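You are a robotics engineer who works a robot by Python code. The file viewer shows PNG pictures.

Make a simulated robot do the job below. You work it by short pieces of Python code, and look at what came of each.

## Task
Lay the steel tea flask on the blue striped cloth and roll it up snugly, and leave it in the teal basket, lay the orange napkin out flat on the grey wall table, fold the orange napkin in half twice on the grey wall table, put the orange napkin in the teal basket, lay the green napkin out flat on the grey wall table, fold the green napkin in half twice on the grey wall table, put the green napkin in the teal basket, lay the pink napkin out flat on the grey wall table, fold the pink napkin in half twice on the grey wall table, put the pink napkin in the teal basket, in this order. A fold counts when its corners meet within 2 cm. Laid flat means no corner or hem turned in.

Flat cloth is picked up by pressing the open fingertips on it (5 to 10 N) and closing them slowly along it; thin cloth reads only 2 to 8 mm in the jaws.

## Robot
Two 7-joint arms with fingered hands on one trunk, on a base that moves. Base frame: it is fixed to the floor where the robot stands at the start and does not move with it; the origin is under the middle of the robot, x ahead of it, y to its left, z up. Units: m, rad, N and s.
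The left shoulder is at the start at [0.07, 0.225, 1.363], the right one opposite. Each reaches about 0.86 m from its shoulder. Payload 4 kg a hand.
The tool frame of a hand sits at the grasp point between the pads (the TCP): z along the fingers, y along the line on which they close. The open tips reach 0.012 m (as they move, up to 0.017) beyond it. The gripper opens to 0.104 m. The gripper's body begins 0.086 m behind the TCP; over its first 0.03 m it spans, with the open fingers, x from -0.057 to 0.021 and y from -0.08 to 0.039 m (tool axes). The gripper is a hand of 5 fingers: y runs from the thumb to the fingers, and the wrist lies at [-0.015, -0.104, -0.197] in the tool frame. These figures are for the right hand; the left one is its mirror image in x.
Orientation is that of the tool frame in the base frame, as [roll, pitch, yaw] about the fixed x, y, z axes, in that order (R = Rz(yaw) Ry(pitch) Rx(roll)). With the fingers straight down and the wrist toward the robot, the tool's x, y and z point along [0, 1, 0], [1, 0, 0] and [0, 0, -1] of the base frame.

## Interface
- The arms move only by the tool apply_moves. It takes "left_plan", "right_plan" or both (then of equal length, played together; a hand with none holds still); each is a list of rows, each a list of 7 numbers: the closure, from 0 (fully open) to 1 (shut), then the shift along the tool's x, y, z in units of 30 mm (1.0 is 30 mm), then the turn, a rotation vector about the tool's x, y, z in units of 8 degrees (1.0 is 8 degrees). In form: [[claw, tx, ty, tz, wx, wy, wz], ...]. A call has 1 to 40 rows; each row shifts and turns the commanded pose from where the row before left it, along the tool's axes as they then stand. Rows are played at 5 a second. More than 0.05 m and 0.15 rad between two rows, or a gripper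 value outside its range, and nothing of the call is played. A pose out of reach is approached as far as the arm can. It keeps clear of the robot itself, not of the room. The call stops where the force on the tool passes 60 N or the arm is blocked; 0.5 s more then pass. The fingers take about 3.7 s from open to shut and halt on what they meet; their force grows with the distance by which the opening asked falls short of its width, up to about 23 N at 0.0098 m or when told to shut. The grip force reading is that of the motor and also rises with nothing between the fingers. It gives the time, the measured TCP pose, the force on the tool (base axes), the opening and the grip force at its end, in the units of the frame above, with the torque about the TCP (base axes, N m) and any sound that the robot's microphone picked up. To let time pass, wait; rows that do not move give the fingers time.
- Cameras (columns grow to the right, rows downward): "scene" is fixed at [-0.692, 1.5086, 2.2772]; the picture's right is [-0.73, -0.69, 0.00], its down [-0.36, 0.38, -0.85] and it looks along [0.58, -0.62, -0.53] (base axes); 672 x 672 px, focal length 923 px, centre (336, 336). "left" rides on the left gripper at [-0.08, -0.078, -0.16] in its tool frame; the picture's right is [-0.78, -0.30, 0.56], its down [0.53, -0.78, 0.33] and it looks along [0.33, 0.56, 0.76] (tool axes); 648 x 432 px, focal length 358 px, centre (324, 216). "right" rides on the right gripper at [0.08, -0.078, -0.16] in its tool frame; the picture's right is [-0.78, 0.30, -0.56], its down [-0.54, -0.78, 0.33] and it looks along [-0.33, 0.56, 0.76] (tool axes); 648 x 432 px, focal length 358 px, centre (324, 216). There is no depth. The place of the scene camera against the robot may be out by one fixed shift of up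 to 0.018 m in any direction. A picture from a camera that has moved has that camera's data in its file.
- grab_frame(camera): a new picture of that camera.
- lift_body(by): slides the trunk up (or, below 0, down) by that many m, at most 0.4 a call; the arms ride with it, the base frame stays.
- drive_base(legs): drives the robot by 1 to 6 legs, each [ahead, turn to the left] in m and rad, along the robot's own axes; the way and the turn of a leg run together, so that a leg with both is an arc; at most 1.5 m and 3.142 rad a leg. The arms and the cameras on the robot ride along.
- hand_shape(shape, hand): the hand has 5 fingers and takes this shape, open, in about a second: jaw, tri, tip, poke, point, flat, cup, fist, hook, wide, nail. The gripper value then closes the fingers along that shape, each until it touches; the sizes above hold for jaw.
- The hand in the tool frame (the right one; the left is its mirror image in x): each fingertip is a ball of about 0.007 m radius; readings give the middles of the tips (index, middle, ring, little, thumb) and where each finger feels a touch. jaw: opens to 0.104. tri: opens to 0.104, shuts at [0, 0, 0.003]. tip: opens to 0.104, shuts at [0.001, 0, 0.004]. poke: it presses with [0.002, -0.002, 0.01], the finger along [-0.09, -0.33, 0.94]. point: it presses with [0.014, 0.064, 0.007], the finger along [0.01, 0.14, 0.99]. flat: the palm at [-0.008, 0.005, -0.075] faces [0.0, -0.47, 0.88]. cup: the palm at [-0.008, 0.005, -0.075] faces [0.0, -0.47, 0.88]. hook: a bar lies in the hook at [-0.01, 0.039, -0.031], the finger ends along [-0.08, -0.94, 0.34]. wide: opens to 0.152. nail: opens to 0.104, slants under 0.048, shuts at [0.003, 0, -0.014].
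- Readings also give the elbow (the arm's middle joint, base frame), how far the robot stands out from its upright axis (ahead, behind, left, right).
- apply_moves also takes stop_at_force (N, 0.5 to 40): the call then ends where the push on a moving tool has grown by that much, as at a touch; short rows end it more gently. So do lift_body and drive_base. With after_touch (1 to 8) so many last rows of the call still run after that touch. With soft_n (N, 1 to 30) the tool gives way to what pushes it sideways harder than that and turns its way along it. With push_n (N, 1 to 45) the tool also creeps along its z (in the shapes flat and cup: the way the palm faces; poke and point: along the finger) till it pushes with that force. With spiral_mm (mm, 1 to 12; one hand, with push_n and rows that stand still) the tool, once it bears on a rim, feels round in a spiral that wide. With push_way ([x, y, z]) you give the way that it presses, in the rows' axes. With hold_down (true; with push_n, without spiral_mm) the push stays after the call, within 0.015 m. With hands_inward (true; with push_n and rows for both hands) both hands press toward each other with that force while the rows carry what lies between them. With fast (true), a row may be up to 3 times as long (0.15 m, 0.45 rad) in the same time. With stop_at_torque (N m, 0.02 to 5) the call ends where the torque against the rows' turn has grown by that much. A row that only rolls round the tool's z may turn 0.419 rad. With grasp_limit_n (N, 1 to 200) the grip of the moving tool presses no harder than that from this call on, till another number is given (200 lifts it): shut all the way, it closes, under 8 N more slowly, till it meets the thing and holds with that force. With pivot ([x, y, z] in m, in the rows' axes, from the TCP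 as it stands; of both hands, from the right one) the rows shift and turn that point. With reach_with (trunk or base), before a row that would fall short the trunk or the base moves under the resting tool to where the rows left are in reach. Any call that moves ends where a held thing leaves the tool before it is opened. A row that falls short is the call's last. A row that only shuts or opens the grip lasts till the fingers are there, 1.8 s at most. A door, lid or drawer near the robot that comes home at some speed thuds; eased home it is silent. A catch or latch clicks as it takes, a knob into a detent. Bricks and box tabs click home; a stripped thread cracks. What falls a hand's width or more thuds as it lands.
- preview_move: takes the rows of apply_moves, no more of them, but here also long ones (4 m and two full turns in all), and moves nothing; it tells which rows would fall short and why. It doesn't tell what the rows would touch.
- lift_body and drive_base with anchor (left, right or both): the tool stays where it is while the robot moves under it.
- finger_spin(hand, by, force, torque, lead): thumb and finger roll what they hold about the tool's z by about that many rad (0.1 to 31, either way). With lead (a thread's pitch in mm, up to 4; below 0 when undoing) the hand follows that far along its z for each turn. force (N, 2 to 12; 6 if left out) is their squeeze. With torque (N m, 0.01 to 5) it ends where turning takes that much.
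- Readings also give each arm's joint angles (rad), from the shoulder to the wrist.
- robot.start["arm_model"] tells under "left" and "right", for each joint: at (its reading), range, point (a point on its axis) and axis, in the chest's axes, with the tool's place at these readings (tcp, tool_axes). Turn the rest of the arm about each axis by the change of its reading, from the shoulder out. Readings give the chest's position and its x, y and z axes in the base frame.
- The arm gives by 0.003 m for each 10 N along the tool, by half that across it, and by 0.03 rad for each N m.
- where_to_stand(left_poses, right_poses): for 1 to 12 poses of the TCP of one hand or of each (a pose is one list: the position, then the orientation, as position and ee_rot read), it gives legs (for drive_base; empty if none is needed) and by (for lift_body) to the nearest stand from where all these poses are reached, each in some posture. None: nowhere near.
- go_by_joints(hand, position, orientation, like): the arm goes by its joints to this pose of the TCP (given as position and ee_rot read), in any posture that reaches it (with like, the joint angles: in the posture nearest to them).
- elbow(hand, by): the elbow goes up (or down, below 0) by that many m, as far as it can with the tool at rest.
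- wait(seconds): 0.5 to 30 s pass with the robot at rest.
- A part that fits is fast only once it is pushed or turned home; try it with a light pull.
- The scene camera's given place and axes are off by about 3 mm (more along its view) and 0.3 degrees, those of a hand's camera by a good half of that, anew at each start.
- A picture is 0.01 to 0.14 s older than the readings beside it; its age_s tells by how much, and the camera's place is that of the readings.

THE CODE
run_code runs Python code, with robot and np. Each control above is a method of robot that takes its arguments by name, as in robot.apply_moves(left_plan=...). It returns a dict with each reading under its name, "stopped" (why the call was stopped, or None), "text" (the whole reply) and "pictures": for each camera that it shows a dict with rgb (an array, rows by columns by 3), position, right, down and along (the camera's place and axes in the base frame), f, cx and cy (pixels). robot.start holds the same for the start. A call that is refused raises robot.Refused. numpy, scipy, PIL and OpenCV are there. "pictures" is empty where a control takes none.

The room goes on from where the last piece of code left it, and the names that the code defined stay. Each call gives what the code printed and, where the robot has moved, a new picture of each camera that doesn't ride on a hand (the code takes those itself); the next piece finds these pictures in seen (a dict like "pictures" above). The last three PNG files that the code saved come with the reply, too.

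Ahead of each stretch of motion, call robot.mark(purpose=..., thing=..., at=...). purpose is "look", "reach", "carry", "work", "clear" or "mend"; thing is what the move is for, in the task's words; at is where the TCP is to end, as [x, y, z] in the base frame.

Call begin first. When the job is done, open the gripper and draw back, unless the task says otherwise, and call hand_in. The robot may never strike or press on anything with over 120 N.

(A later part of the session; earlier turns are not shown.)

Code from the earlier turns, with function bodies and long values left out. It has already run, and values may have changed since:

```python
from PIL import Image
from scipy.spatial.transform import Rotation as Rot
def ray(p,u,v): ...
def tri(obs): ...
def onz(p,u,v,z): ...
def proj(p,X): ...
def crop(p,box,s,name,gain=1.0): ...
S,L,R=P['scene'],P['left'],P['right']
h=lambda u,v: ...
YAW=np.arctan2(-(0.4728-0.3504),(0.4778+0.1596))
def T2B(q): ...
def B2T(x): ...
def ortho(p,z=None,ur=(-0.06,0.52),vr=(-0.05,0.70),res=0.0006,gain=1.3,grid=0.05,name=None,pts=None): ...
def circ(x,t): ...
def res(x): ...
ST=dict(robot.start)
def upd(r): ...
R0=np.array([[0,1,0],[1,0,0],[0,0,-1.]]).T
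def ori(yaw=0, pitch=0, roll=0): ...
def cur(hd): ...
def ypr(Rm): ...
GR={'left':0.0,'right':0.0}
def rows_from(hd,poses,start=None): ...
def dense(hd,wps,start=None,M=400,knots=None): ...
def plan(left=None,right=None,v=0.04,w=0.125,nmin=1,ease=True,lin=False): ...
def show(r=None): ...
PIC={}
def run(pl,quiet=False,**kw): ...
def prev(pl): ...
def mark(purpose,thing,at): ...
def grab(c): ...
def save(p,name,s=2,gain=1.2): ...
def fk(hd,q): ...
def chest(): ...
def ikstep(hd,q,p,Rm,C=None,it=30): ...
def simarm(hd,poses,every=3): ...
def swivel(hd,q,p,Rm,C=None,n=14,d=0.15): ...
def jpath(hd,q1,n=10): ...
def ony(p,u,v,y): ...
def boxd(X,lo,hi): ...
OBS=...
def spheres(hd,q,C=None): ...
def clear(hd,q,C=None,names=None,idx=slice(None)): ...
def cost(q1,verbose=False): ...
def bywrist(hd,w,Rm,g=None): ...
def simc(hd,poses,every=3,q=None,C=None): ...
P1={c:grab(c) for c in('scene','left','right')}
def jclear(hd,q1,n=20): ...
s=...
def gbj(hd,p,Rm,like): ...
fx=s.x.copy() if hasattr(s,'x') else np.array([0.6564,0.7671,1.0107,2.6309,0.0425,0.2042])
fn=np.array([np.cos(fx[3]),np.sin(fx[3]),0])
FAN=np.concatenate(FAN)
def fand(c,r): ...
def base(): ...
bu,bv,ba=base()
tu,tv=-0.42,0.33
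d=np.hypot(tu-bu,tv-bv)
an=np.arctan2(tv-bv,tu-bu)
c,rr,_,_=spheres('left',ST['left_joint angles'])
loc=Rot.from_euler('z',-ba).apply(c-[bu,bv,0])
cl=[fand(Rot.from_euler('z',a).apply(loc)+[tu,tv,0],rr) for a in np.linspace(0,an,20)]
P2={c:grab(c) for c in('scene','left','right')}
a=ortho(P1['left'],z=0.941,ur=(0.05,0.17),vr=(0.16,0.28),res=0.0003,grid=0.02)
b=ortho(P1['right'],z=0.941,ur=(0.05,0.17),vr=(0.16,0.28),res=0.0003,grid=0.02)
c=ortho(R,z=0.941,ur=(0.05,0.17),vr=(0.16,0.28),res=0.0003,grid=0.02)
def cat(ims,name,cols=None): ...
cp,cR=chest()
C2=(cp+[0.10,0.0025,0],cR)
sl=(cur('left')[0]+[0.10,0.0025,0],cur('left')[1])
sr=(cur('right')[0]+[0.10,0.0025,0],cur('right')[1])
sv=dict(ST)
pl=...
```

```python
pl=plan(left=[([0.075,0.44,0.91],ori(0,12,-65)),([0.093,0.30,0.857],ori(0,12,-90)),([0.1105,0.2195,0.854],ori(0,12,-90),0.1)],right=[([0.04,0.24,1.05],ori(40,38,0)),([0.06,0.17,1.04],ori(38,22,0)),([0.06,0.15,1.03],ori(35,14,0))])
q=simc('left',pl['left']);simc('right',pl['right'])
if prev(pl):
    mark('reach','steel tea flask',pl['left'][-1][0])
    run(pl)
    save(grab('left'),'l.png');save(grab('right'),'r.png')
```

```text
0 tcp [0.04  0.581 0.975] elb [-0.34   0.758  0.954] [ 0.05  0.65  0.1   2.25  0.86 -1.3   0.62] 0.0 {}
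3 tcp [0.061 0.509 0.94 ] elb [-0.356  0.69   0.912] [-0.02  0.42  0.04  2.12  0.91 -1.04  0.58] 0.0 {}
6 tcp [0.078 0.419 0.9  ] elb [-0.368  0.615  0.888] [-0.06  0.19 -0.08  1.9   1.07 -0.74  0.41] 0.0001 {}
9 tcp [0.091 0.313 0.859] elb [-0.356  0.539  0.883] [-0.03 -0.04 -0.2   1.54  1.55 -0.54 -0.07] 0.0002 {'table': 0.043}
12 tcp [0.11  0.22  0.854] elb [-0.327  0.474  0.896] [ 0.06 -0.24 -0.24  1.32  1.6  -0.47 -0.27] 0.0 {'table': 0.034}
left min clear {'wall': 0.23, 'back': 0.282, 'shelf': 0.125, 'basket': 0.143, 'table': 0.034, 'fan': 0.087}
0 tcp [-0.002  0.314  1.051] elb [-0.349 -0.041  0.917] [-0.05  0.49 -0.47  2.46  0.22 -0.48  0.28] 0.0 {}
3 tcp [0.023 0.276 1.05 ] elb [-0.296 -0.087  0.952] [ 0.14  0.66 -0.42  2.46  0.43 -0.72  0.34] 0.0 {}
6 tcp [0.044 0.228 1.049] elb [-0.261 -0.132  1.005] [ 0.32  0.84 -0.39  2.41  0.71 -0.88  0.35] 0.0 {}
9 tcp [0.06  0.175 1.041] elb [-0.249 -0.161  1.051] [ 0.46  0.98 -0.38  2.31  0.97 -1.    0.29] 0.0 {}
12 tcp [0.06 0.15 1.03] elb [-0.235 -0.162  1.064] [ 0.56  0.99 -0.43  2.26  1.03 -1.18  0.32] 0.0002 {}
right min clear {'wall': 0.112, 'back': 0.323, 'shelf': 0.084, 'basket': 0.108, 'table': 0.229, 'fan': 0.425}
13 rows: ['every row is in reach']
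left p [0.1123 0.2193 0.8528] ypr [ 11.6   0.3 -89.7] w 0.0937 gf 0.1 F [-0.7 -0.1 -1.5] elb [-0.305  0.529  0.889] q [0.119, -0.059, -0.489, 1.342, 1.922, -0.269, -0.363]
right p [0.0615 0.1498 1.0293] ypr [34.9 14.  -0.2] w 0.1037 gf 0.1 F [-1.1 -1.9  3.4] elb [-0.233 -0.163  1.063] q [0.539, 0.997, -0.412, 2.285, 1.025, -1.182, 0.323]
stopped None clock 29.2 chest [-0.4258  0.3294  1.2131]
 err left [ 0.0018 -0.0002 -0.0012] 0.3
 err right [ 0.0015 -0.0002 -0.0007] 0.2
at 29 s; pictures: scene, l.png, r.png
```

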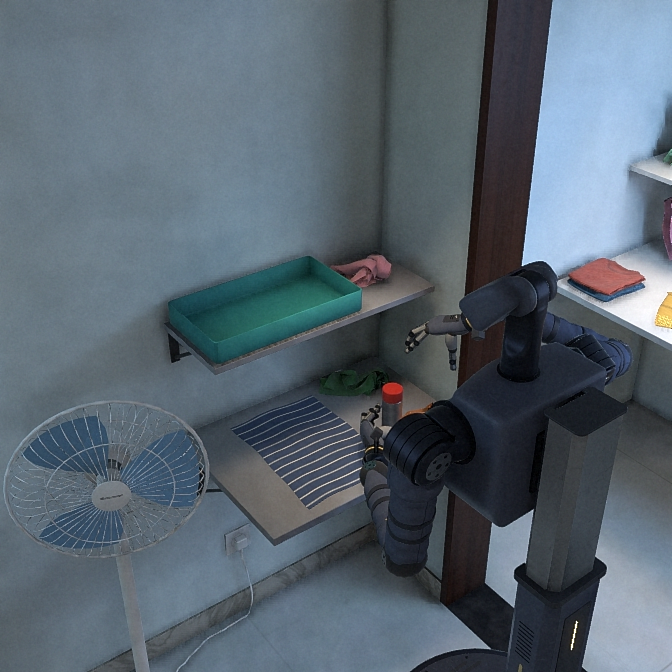

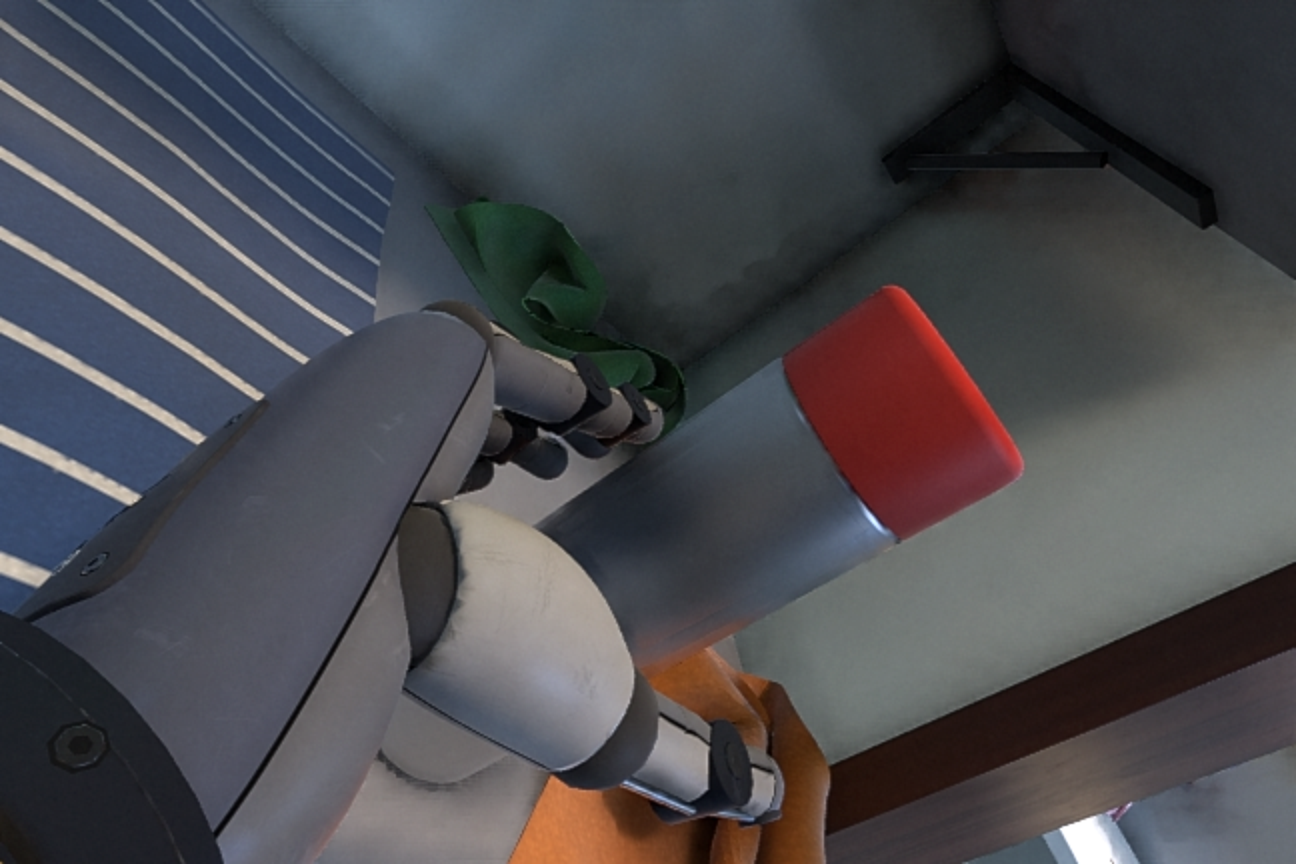

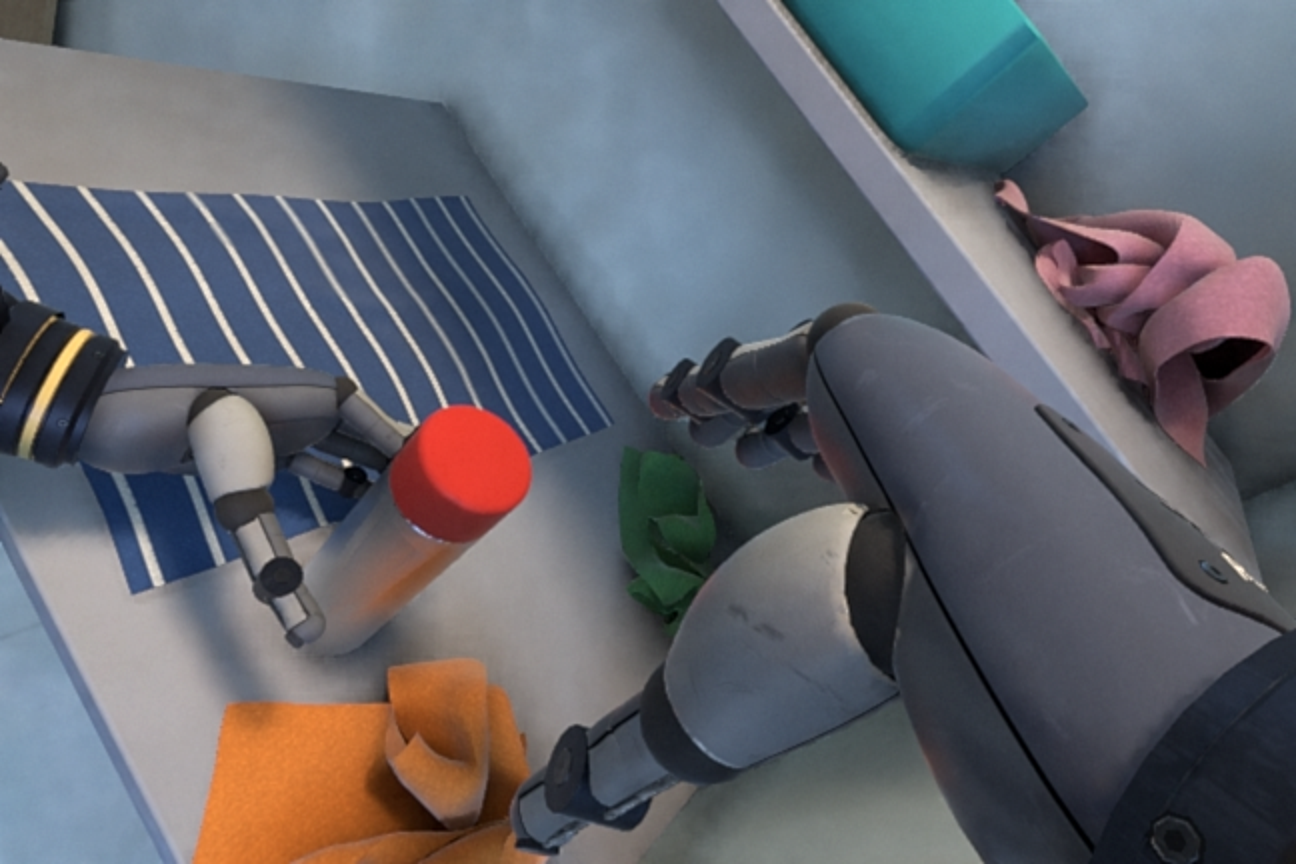

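```python
P3={c:PIC[c] for c in('left','right')}
def grip(left=None,right=None,**kw):
    a={}
    for hd,g in(('left',left),('right',right)):
        if g is not None:
            g=g if isinstance(g,(list,tuple,np.ndarray)) else [g]
            a[hd+'_plan']=[[float(x),0,0,0,0,0,0] for x in g];GR[hd]=float(g[-1])
    r=upd(robot.apply_moves(**a,**kw));show();return r
def tips(hd):
    p,Rm=cur(hd);return p+np.array(ST[hd+'_fingertips'])@Rm.T
def extra(r):
    print([l for l in r['text'].split('\n') if not any(k in l for k in('position','ee_rot','ft_force','joint','elbow','trunk travel','stands out','chest','heading','clock','_width','finger_force'))])
r=grip(left=[0.45,0.55,0.66,0.66]);extra(r);print(tips('left'))
save(grab('left'),'l.png');save(grab('right'),'r.png')
```

```text
left p [0.1117 0.2196 0.853 ] ypr [-21.5  33.4 -89.7] w 0.0428 gf 17.3 F [ 0.7 -0.4 -1.9] elb [-0.306  0.528  0.889] q [0.115, -0.059, -0.487, 1.344, 1.922, -0.271, -0.367]
right p [0.0616 0.1496 1.0293] ypr [34.9 14.  -0.2] w 0.1037 gf 0.0 F [-0.7 -1.7  3.2] elb [-0.233 -0.163  1.063] q [0.539, 0.998, -0.412, 2.285, 1.025, -1.182, 0.323]
stopped None clock 32.4 chest [-0.4257  0.3293  1.2131]
['left_mean force: [0.01, -0.02, -1.52]', 'left_ft_torque: [-0.44, -0.34, 0.07]', 'left_shape: jaw', 'left_fingertips: [[-0.0057, 0.0308, 0.0037], [0.0111, 0.031, 0.0037], [0.0266, 0.0312, -0.0002], [0.0428, 0.0295, -0.0121], [-0.0012, -0.0293, 0.003]]', 'left_touch: [[-0.0059, 0.026, 0.0026], [0.0114, 0.0263, 0.0036], [0.027, 0.0262, 0.0006], [0.042, 0.0253, -0.0108], [-0.0012, -0.0235, 0.0016]]', 'right_mean force: [-1.21, -1.54, 3.39]', 'right_ft_torque: [-0.23, 0.51, 0.3]', 'right_shape: jaw', 'right_fingertips: [[0.0051, 0.0581, 0.0028], [-0.0114, 0.0597, 0.0044], [-0.028, 0.0592, -0.0001], [-0.0425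, 0.0574, -0.019], [0.0, -0.0594, 0.002]]']
[[0.1426 0.2223 0.8588]
 [0.1428 0.2224 0.842 ]
 [0.1422 0.2264 0.8265]
 [0.1382 0.2378 0.8104]
 [0.0836 0.2106 0.8541]]
at 32 s; pictures: scene, l.png, r.png
```

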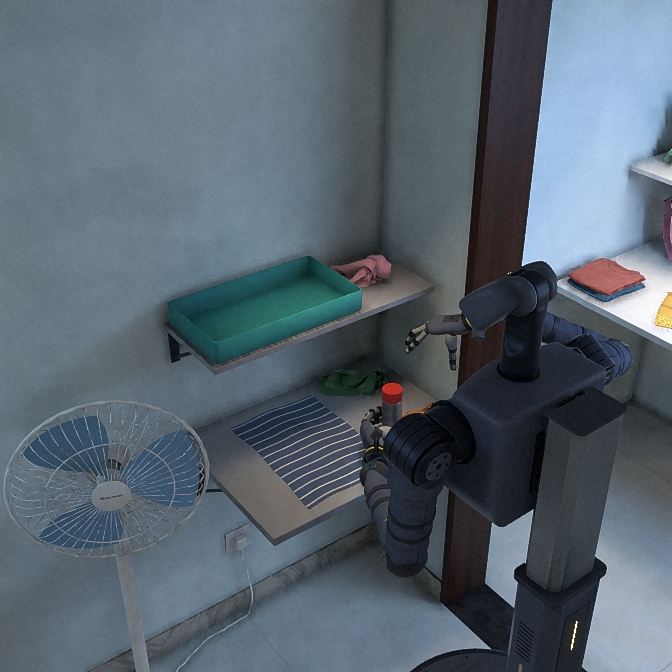

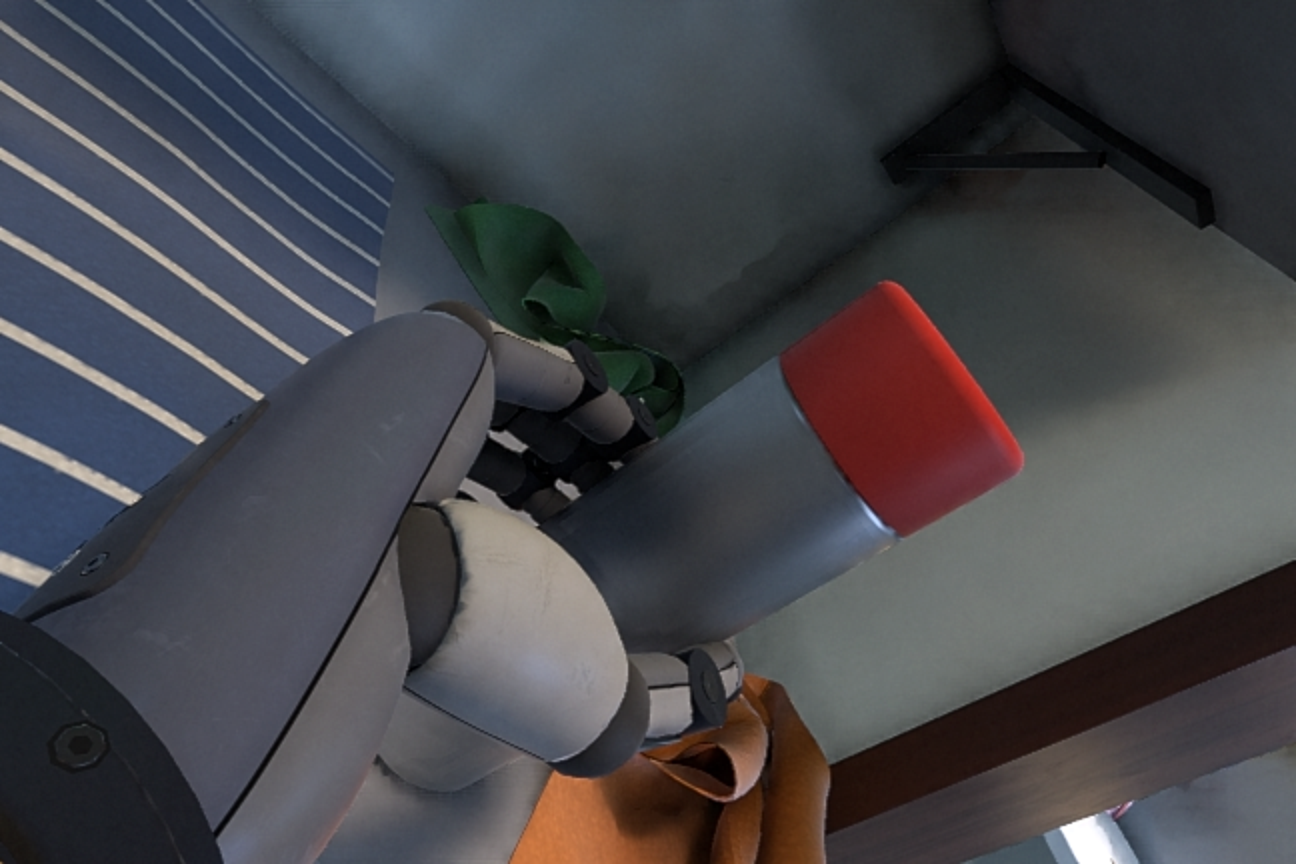

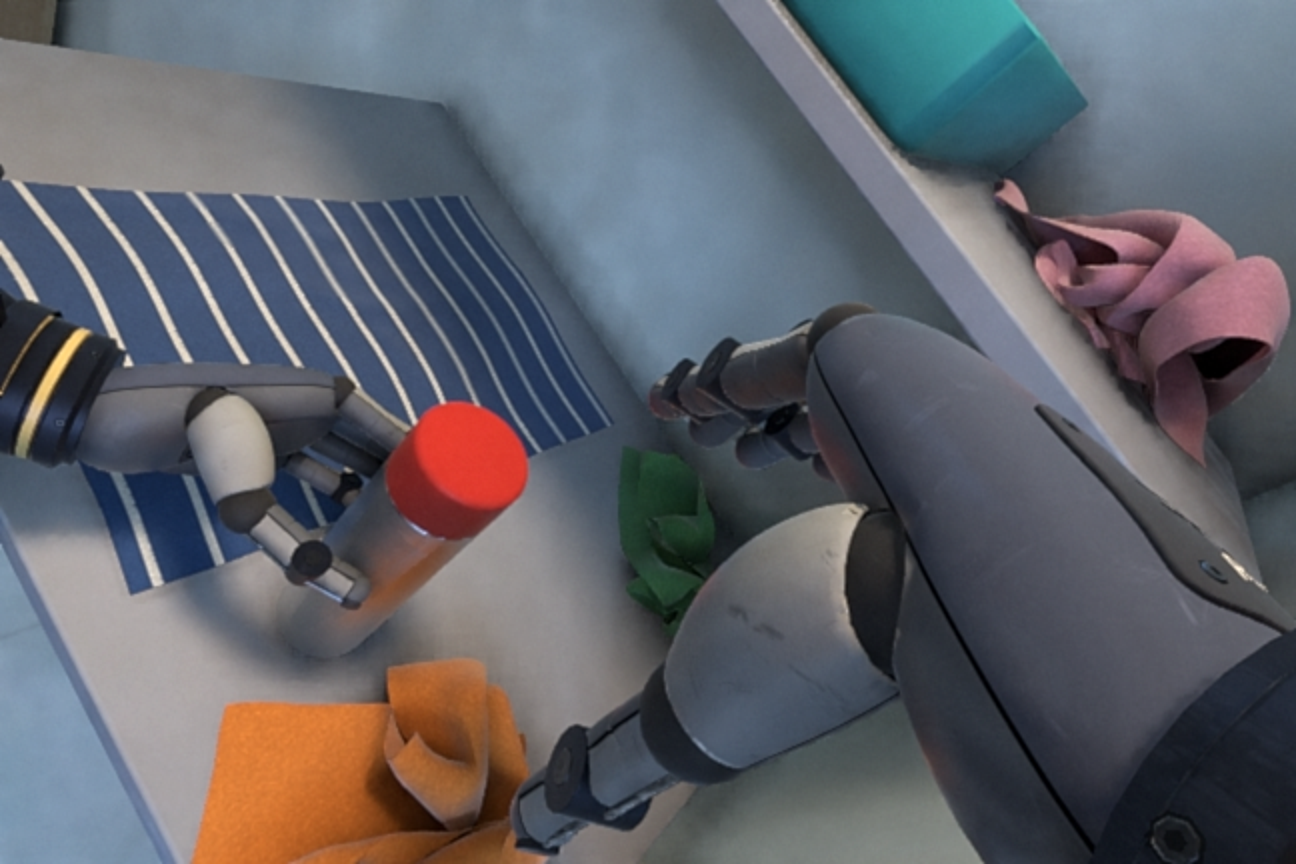

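```python
p0,Q0=cur('left')
pl=plan(left=[(p0+[0.003,0.008,0.025],Q0),([0.18,0.33,0.885],ori(0,12,-45)),([0.255,0.388,0.835],ori(0,4,-5)),([0.266,0.389,0.795],ori(0,0,0))],v=0.035,w=0.11)
simc('left',pl['left'])
if prev(pl):
    mark('carry','steel tea flask',[0.266,0.389,0.783])
    r=run(pl);extra(r)
    save(grab('left'),'l.png');save(grab('right'),'r.png')
```

```text
0 tcp [0.113 0.224 0.869] elb [-0.298  0.548  0.89 ] [ 0.16  0.   -0.56  1.39  1.89 -0.2  -0.24] 0.0001 {'table': 0.05}
3 tcp [0.134 0.265 0.883] elb [-0.16   0.694  0.997] [ 0.76  0.47 -1.41  1.57  2.41  0.39 -0.13] 0.0001 {}
6 tcp [0.164 0.31  0.885] elb [-0.104  0.715  1.095] [ 1.17  0.54 -1.79  1.63  2.86  0.52 -0.39] 0.0006 {}
9 tcp [0.195 0.346 0.883] elb [-0.048  0.608  1.27 ] [ 1.79  0.17 -2.57  1.59  2.86  0.56  0.19] 0.0519 {}
12 tcp [0.23  0.377 0.862] elb [-0.061  0.527  1.328] [ 1.98 -0.08 -2.57  1.56  2.86  0.41  0.21] 0.2465 {'shelf': 0.039, 'basket': 0.064}
15 tcp [0.262 0.389 0.812] elb [-0.083  0.444  1.335] [ 2.03 -0.33 -2.57  1.41  2.86  0.06  0.58] 0.3845 {}
16 tcp [0.266 0.389 0.795] elb [-0.075  0.446  1.316] [ 1.96 -0.33 -2.57  1.3   2.54 -0.04  0.91] 0.3806 {'shelf': 0.079}
left min clear {'wall': 0.127, 'back': 0.194, 'shelf': 0.039, 'basket': 0.064, 'table': 0.05, 'fan': 0.065}
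17 rows: ['left hand would fall short: row 10, 11, 12, 13, 14, 15, 16 (row 10: joint 3, 5 at its end (1 is at the shoulder); short by 0.012 m and 0.087 rad; another posture of the arm reaches the last pose; with reach_with the robot looks for a place from which the rows are in reach)']
at 32 s; pictures: scene
```

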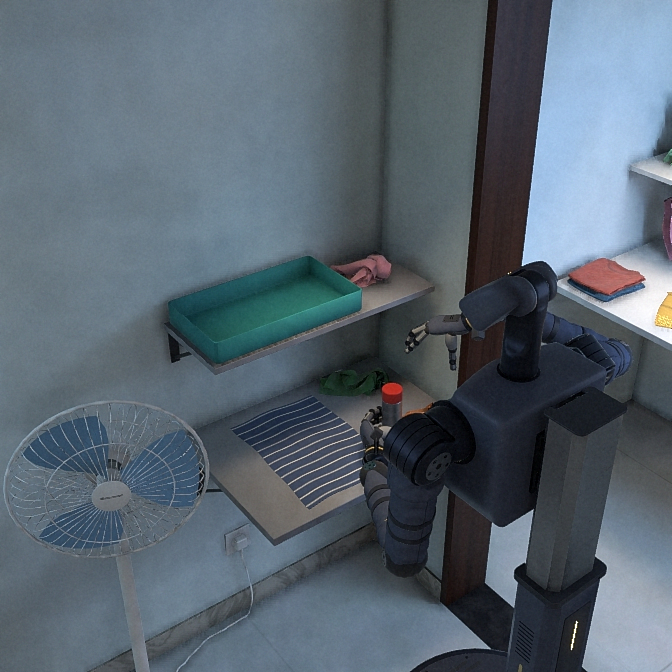

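```python
pl=plan(left=[(p0+[0.002,0.01,0.025],ori(0,2,-88)),([0.15,0.31,0.885],ori(0,-12,-60)),([0.21,0.37,0.87],ori(0,-6,-25)),([0.258,0.388,0.83],ori(0,0,-3)),([0.266,0.389,0.795],ori(0,0,0))],v=0.035,w=0.11)
simc('left',pl['left'],2)
ok=prev(pl)
```

```text
0 tcp [0.112 0.222 0.863] elb [-0.29   0.551  0.892] [ 0.18  0.01 -0.56  1.35  1.91 -0.26 -0.24] 0.0 {'table': 0.045}
2 tcp [0.117 0.24  0.88 ] elb [-0.228  0.631  0.923] [ 0.41  0.26 -0.84  1.41  1.81 -0.23  0.16] 0.0001 {'table': 0.069}
4 tcp [0.131 0.274 0.884] elb [-0.171  0.691  0.985] [ 0.69  0.46 -1.13  1.45  1.64 -0.24  0.56] 0.0002 {'table': 0.076}
6 tcp [0.149 0.308 0.885] elb [-0.144  0.706  1.023] [ 0.85  0.51 -1.18  1.4   1.62 -0.45  0.6 ] 0.0 {'table': 0.079}
8 tcp [0.168 0.333 0.883] elb [-0.123  0.714  1.059] [ 0.99  0.54 -1.31  1.42  1.35 -0.53  0.87] 0.0 {}
10 tcp [0.189 0.355 0.877] elb [-0.107  0.707  1.081] [ 1.09  0.51 -1.37  1.39  1.15 -0.67  1.01] 0.0 {'shelf': 0.066}
12 tcp [0.212 0.371 0.869] elb [-0.089  0.687  1.097] [ 1.17  0.45 -1.43  1.33  1.01 -0.8   1.07] 0.0 {'shelf': 0.051, 'basket': 0.068}
14 tcp [0.24  0.383 0.852] elb [-0.073  0.654  1.105] [ 1.21  0.34 -1.51  1.2   0.87 -0.88  1.08] 0.0 {'shelf': 0.038, 'basket': 0.057, 'table': 0.078}
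16 tcp [0.263 0.389 0.812] elb [-0.064  0.607  1.096] [ 1.2   0.19 -1.59  0.98  0.75 -0.89  1.07] 0.0 {'shelf': 0.051, 'basket': 0.075, 'table': 0.04}
17 tcp [0.266 0.389 0.795] elb [-0.065  0.594  1.089] [ 1.18  0.15 -1.6   0.9   0.74 -0.86  1.06] 0.0 {'shelf': 0.063, 'table': 0.023}
left min clear {'wall': 0.235, 'back': 0.117, 'shelf': 0.038, 'basket': 0.057, 'table': 0.023, 'fan': 0.082}
18 rows: ['every row is in reach']
at 32 s; pictures: scene
```

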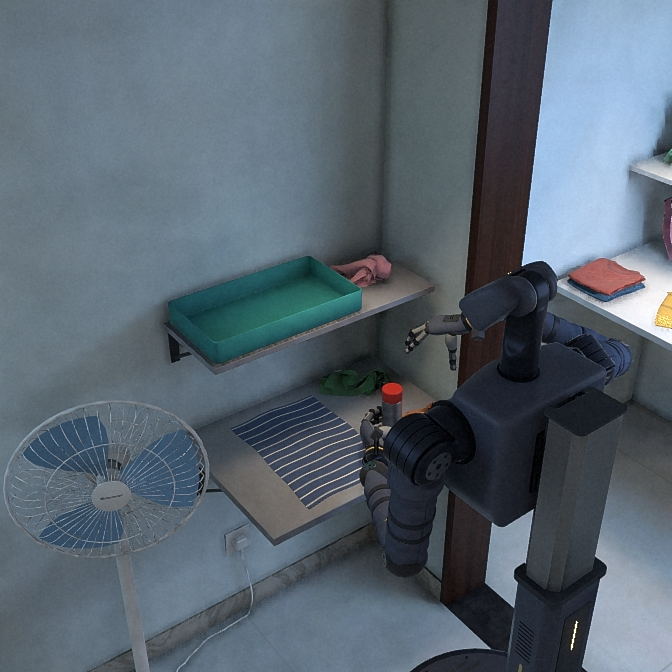

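```python
cands={}
for nm,w in {'a':[(p0+[0.0,0.008,0.025],ori(0,-5,-89)),([0.135,0.29,0.885],ori(0,-25,-65)),([0.20,0.365,0.87],ori(0,-14,-25))],
 'b':[(p0+[0.002,0.01,0.025],ori(0,10,-80)),([0.14,0.30,0.885],ori(0,0,-45)),([0.21,0.37,0.87],ori(0,0,-18))],
 'c':[(p0+[0.0,0.002,0.022],ori(0,0,-86)),([0.125,0.25,0.885],ori(0,-12,-55)),([0.19,0.34,0.87],ori(0,-6,-20))],
 'd':[(p0+[0.01,0.015,0.03],ori(0,14,-86)),([0.17,0.31,0.92],ori(0,10,-65)),([0.22,0.375,0.88],ori(0,5,-25))]}.items():
    pl=plan(left=w+[([0.258,0.388,0.83],ori(0,0,-3)),([0.266,0.389,0.795],ori(0,0,0))],v=0.035,w=0.11);cands[nm]=pl
    q=ST['left_joint angles'];E=[];J=[]
    for p,Rm,g in pl['left']:
        q,e,pts=ikstep('left',q,p,Rm);E.append(pts[3]);J.append(q)
    E=np.array(E);J=np.array(J);print(nm,len(E),'max v',E[:,1].max().round(3),'end',E[-1],'j6max',J[:,5].max().round(2),np.round(q,2),round(e,4))
```

```text
a 21 max v 0.686 end [-0.0703  0.5932  1.0761] j6max -0.29 [ 1.13  0.15 -1.49  0.9   0.67 -0.89  1.01] 0.0
b 17 max v 0.7 end [-0.0657  0.4579  1.3012] j6max 0.46 [ 1.89 -0.28 -2.57  1.22  1.96 -0.11  1.4 ] 0.3408
c 18 max v 0.666 end [-0.0787  0.5897  1.0582] j6max -0.06 [ 1.06  0.14 -1.33  0.9   0.57 -0.94  0.93] 0.0
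d 17 max v 0.728 end [-0.0691  0.453   1.3072] j6max 0.41 [ 1.92 -0.3  -2.57  1.25  2.12 -0.08  1.29] 0.3573
at 32 s; pictures: none, as the robot has not moved
```

```python
pl=cands['a']
if prev(pl):
    mark('carry','steel tea flask',[0.266,0.389,0.783])
    r=run(pl);extra(r)
    save(grab('left'),'l.png');save(grab('right'),'r.png')
```

```text
21 rows: ['every row is in reach']
left p [0.2653 0.3886 0.7934] ypr [ 0.2 -0.3 -0.1] w 0.0431 gf 18.4 F [-0.3  0.4 -0.9] elb [-0.065  0.6    1.075] q [1.131, 0.169, -1.494, 0.942, 0.656, -0.911, 1.037]
right p [0.0621 0.1499 1.0291] ypr [34.9 14.  -0.3] w 0.1037 gf 0.1 F [ 0.7 -2.3  1.9] elb [-0.233 -0.163  1.064] q [0.538, 0.997, -0.414, 2.283, 1.021, -1.18, 0.323]
stopped None clock 37.1 chest [-0.4255  0.3295  1.214 ]
 err left [-0.0007 -0.0004 -0.0016] 0.4
['left_ft_torque: [-0.1, 0.04, 0.17]', 'left_shape: jaw', 'left_fingertips: [[-0.0049, 0.0307, 0.0037], [0.0111, 0.031, 0.0037], [0.0279, 0.031, -0.0001], [0.0428, 0.0295, -0.0121], [0.0006, -0.0283, 0.0027]]', 'left_touch: [[-0.005, 0.0261, 0.003], [0.0112, 0.0259, 0.0028], [0.027, 0.0258, -0.0002], [0.043, 0.0243, -0.0103], [-0.0003, -0.0238, 0.0012]]', 'right_ft_torque: [-0.08, 0.63, 0.36]', 'right_shape: jaw', 'right_fingertips: [[0.0051, 0.0581, 0.0028], [-0.0114, 0.0597, 0.0044], [-0.028, 0.0592, -0.0001], [-0.0425, 0.0574, -0.019], [0.0, -0.0594, 0.002]]']
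at 37 s; pictures: scene, l.png, r.png
```

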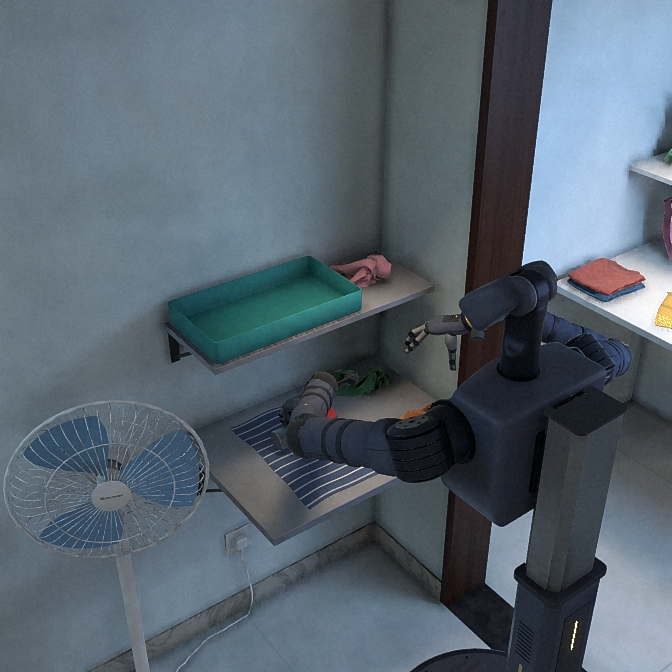

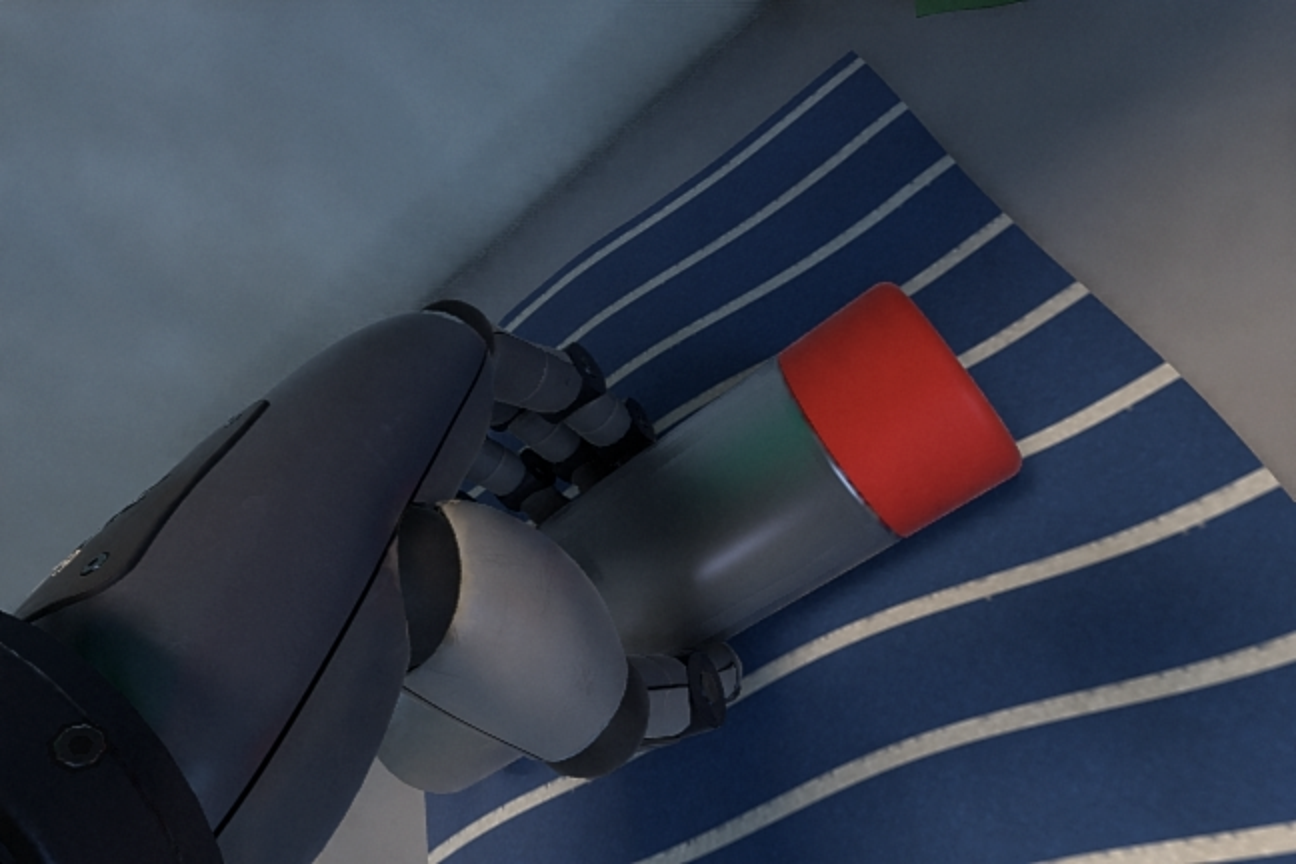

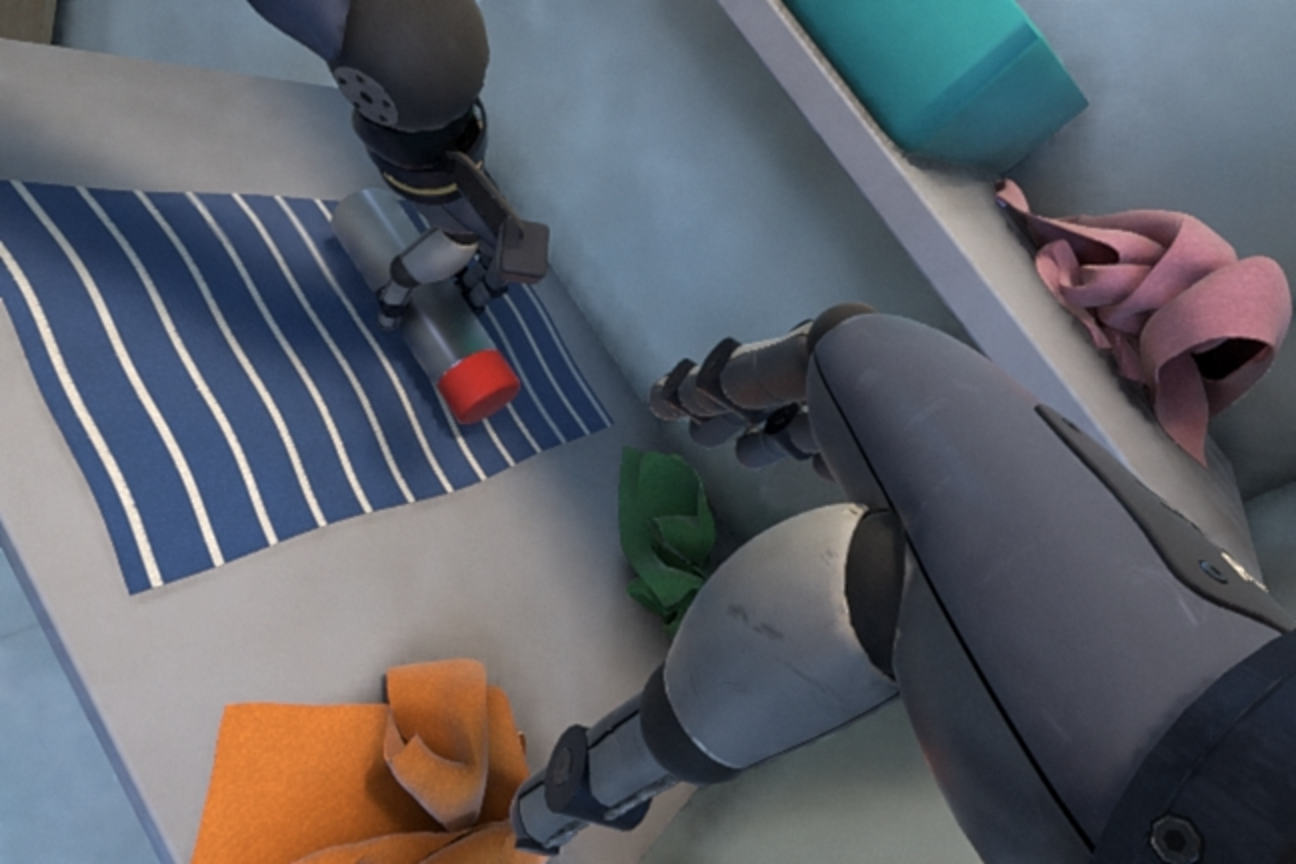

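```python
def down(hds,z,step=0.003,f=5,**kw):
    hds=[hds] if isinstance(hds,str) else hds
    n=int(np.ceil(max(cur(hd)[0][2]-z for hd in hds)/step));pl={}
    for hd in hds:
        p,Q=cur(hd);pl[hd]=[(p+[0,0,(z-p[2])*(i+1)/n],Q,GR[hd]) for i in range(n)]
    return run(pl,stop_at_force=f,**kw)
r=down('left',0.778);extra(r)
```

```text
left p [0.2653 0.3882 0.7826] ypr [ 0.2 -0.2 -0.2] w 0.0431 gf 18.3 F [-0.1 -0.2  0.1] elb [-0.067  0.595  1.07 ] q [1.114, 0.154, -1.492, 0.906, 0.644, -0.885, 1.033]
right p [0.0616 0.1499 1.0292] ypr [34.9 14.  -0.3] w 0.1037 gf 0.0 F [ 0.9 -2.8  1.9] elb [-0.233 -0.163  1.063] q [0.538, 0.997, -0.414, 2.283, 1.021, -1.18, 0.323]
stopped stopped in row 6 (left hand): the force on the tool changed by as much as was asked; the commanded pose now lies on the row's line, as far along as the tool got clock 39.0 chest [-0.426   0.3294  1.2139]
 err left [-0.     -0.0004  0.0046] 0.1
['left_ft_torque: [-0.1, -0.21, -0.09]', 'left_shape: jaw', 'left_fingertips: [[-0.0049, 0.0307, 0.0037], [0.0111, 0.031, 0.0037], [0.0279, 0.031, -0.0001], [0.0428, 0.0295, -0.0121], [0.0006, -0.0283, 0.0027]]', 'left_touch: [[-0.0052, 0.0257, 0.0032], [0.0113, 0.026, 0.0032], [0.0273, 0.0264, -0.0011], [0.0428, 0.0248, -0.0113], [0.0001, -0.0236, 0.0019]]', 'right_ft_torque: [-0.03, 0.52, 0.49]', 'right_shape: jaw', 'right_fingertips: [[0.0051, 0.0581, 0.0028], [-0.0114, 0.0597, 0.0044], [-0.028, 0.0592, -0.0001], [-0.0425, 0.0574, -0.019], [0.0, -0.0594, 0.002]]', "stopped in row 6 (left hand): the force on the tool changed by as much as was asked; the commanded pose now lies on the row's line, as far along as the tool got"]
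at 39 s; pictures: scene
```

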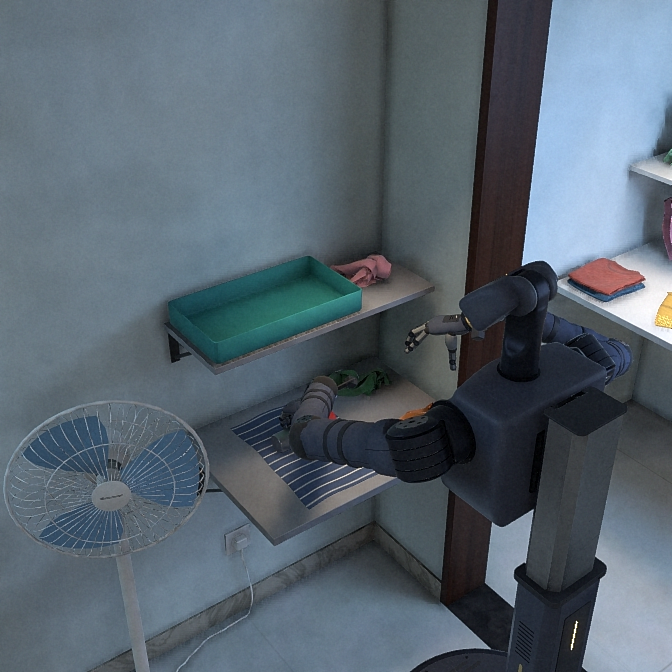

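```python
mark('clear','steel tea flask',[0.266,0.389,0.783])
r=grip(left=[0.5,0.4,0.3,0.3]);extra(r)
save(grab('left'),'l.png')
```

```text
left p [0.2652 0.388  0.7818] ypr [ 0.2 -0.3 -0.2] w 0.0728 gf 0.0 F [ 0.1 -0.2 -1.1] elb [-0.067  0.594  1.07 ] q [1.112, 0.152, -1.494, 0.904, 0.644, -0.885, 1.033]
right p [0.0618 0.1499 1.0292] ypr [34.9 14.  -0.3] w 0.1037 gf 0.1 F [ 0.7 -3.2  1.8] elb [-0.233 -0.163  1.064] q [0.538, 0.997, -0.414, 2.283, 1.021, -1.18, 0.323]
stopped None clock 40.7 chest [-0.4257  0.3293  1.2139]
['left_mean force: [-0.1, -0.19, -0.68]', 'left_ft_torque: [-0.08, -0.15, -0.11]', 'left_shape: jaw', 'left_fingertips: [[-0.006, 0.0441, 0.0042], [0.011, 0.0432, 0.0041], [0.0281, 0.0435, 0.0007], [0.0417, 0.0443, -0.0127], [0.0006, -0.0432, 0.0031]]', 'right_mean force: [0.23, -3.19, 1.69]', 'right_ft_torque: [0.07, 0.45, 0.42]', 'right_shape: jaw', 'right_fingertips: [[0.0051, 0.0581, 0.0028], [-0.0114, 0.0597, 0.0044], [-0.028, 0.0592, -0.0001], [-0.0425, 0.0574, -0.019], [0.0, -0.0594, 0.002]]']
at 41 s; pictures: scene, l.png
```

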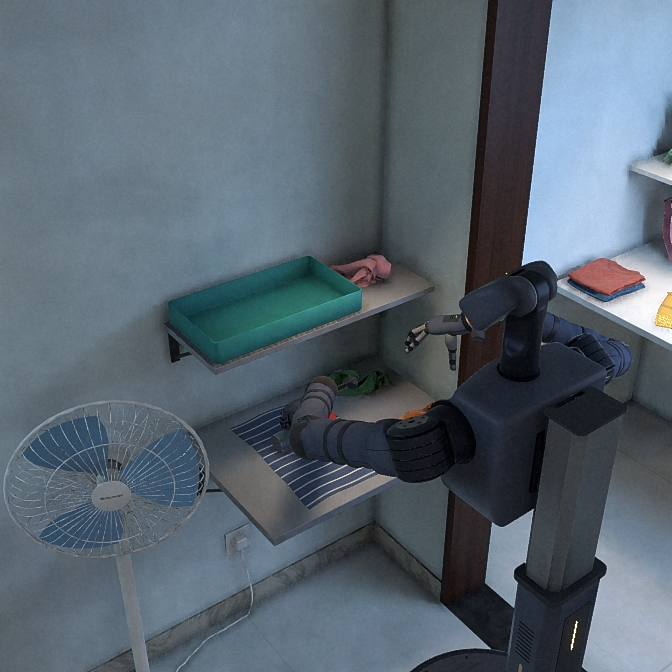

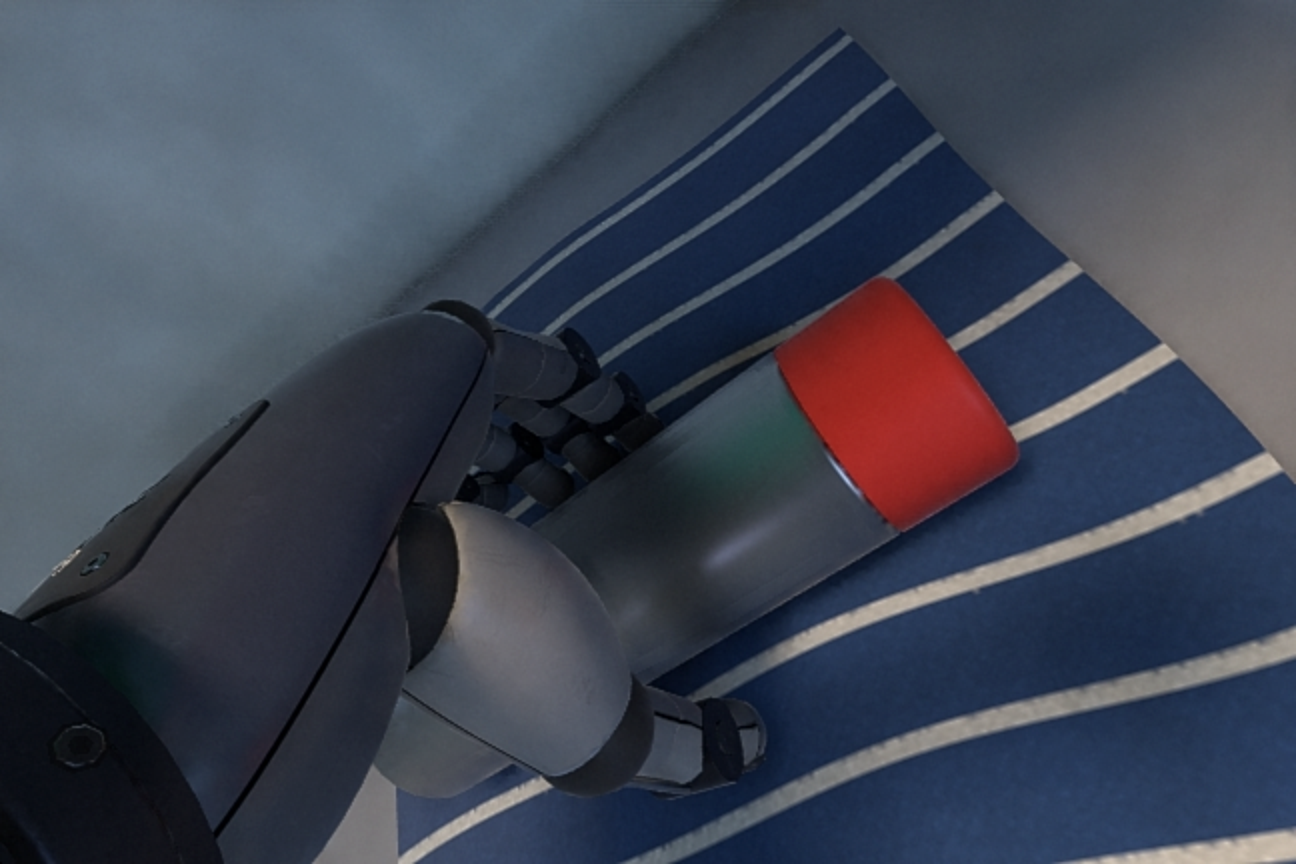

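```python
def oriw(yaw=0,pitch=0,roll=0):
    # yaw first, then tilt about the table's own axes
    return (Rot.from_euler('x',roll,degrees=True)*Rot.from_euler('y',-pitch,degrees=True)*Rot.from_euler('z',yaw,degrees=True)).as_matrix()@R0
pl=plan(left=[([0.265,0.405,0.828],oriw(0,0),0.3),([0.27,0.45,0.842],oriw(-10,5),0.4),([0.275,0.482,0.842],oriw(-18,10),0.55)],
 right=[([0.13,0.21,0.94],oriw(28,12),0.2),([0.21,0.27,0.87],oriw(22,10),0.4),([0.275,0.304,0.842],oriw(18,10),0.55)],v=0.035)
simc('left',pl['left']);simc('right',pl['right'])
if prev(pl):
    mark('reach','blue striped cloth',[0.388,0.482,0.772])
    r=run(pl);extra(r)
    save(grab('left'),'l.png');save(grab('right'),'r.png')
```

```text
0 tcp [0.265 0.389 0.79 ] elb [-0.071  0.591  1.074] [ 1.12  0.14 -1.49  0.88  0.67 -0.88  1.  ] 0.0002 {'shelf': 0.068, 'table': 0.017}
3 tcp [0.265 0.403 0.825] elb [-0.069  0.616  1.089] [ 1.17  0.22 -1.47  1.01  0.69 -0.96  1.  ] 0.0001 {'shelf': 0.04, 'basket': 0.062, 'table': 0.053}
6 tcp [0.268 0.435 0.84 ] elb [-0.078  0.658  1.096] [ 1.18  0.35 -1.48  1.13  0.71 -0.86  0.89] 0.0 {'shelf': 0.038, 'basket': 0.06, 'table': 0.065}
9 tcp [0.274 0.475 0.842] elb [-0.094  0.698  1.098] [ 1.17  0.48 -1.49  1.19  0.74 -0.67  0.71] 0.0 {'shelf': 0.049, 'basket': 0.071, 'table': 0.061, 'fan': 0.078}
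10 tcp [0.275 0.482 0.842] elb [-0.097  0.704  1.099] [ 1.17  0.5  -1.5   1.19  0.76 -0.63  0.67] 0.0 {'shelf': 0.051, 'basket': 0.073, 'table': 0.06, 'fan': 0.074}
left min clear {'wall': 0.314, 'back': 0.11, 'shelf': 0.038, 'basket': 0.06, 'table': 0.017, 'fan': 0.074}
0 tcp [0.07  0.157 1.017] elb [-0.226 -0.151  1.051] [ 0.57  0.93 -0.47  2.24  0.95 -1.2   0.33] 0.0 {'shelf': 0.079}
3 tcp [0.123 0.204 0.948] elb [-0.183 -0.085  1.006] [ 0.62  0.67 -0.69  2.04  0.58 -1.25  0.39] 0.0 {'shelf': 0.064}
6 tcp [0.184 0.252 0.888] elb [-0.152 -0.016  0.985] [ 0.67  0.44 -0.79  1.7   0.4  -1.16  0.42] 0.0 {}
9 tcp [0.261 0.297 0.847] elb [-0.112  0.062  0.996] [ 0.8   0.19 -0.82  1.23  0.31 -0.98  0.43] 0.0 {'shelf': 0.058, 'basket': 0.079, 'table': 0.065}
10 tcp [0.275 0.304 0.842] elb [-0.105  0.077  1.002] [ 0.83  0.15 -0.82  1.13  0.3  -0.94  0.43] 0.0 {'shelf': 0.051, 'basket': 0.073, 'table': 0.06}
right min clear {'wall': 0.115, 'back': 0.11, 'shelf': 0.051, 'basket': 0.073, 'table': 0.06, 'fan': 0.389}
11 rows: ['every row is in reach']
left p [0.2748 0.4828 0.8417] ypr [-17.7   9.6   3. ] w 0.0469 gf 0.0 F [ 0.2 -0.9 -1.1] elb [-0.093  0.71   1.099] q [1.162, 0.522, -1.499, 1.232, 0.721, -0.644, 0.71]
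right p [0.2748 0.3042 0.8422] ypr [17.7  9.2 -3. ] w 0.0452 gf 0.1 F [-1.1 -3.   1.3] elb [-0.103  0.076  0.999] q [0.81, 0.157, -0.808, 1.171, 0.286, -0.96, 0.431]
stopped None clock 43.4 chest [-0.4257  0.3293  1.2149]
 err left [-0.0002  0.0008 -0.0003] 0.2
 err right [-0.0002  0.0002  0.0002] 0.3
['left_ft_torque: [-0.09, -0.28, -0.16]', 'left_shape: jaw', 'left_fingertips: [[-0.0058, 0.0304, 0.0033], [0.0117, 0.031, 0.0041], [0.0276, 0.0311, 0.0006], [0.041, 0.0332, -0.0124], [-0.0002, -0.0308, 0.0033]]', 'right_ft_torque: [0.12, 0.08, 0.38]', 'right_shape: jaw', 'right_fingertips: [[0.0057, 0.0293, 0.0044], [-0.0112, 0.0308, 0.0035], [-0.0262, 0.0311, 0.0004], [-0.0433, 0.0344, -0.0119], [-0.0001, -0.0289, 0.0017]]']
at 43 s; pictures: scene, l.png, r.png
```

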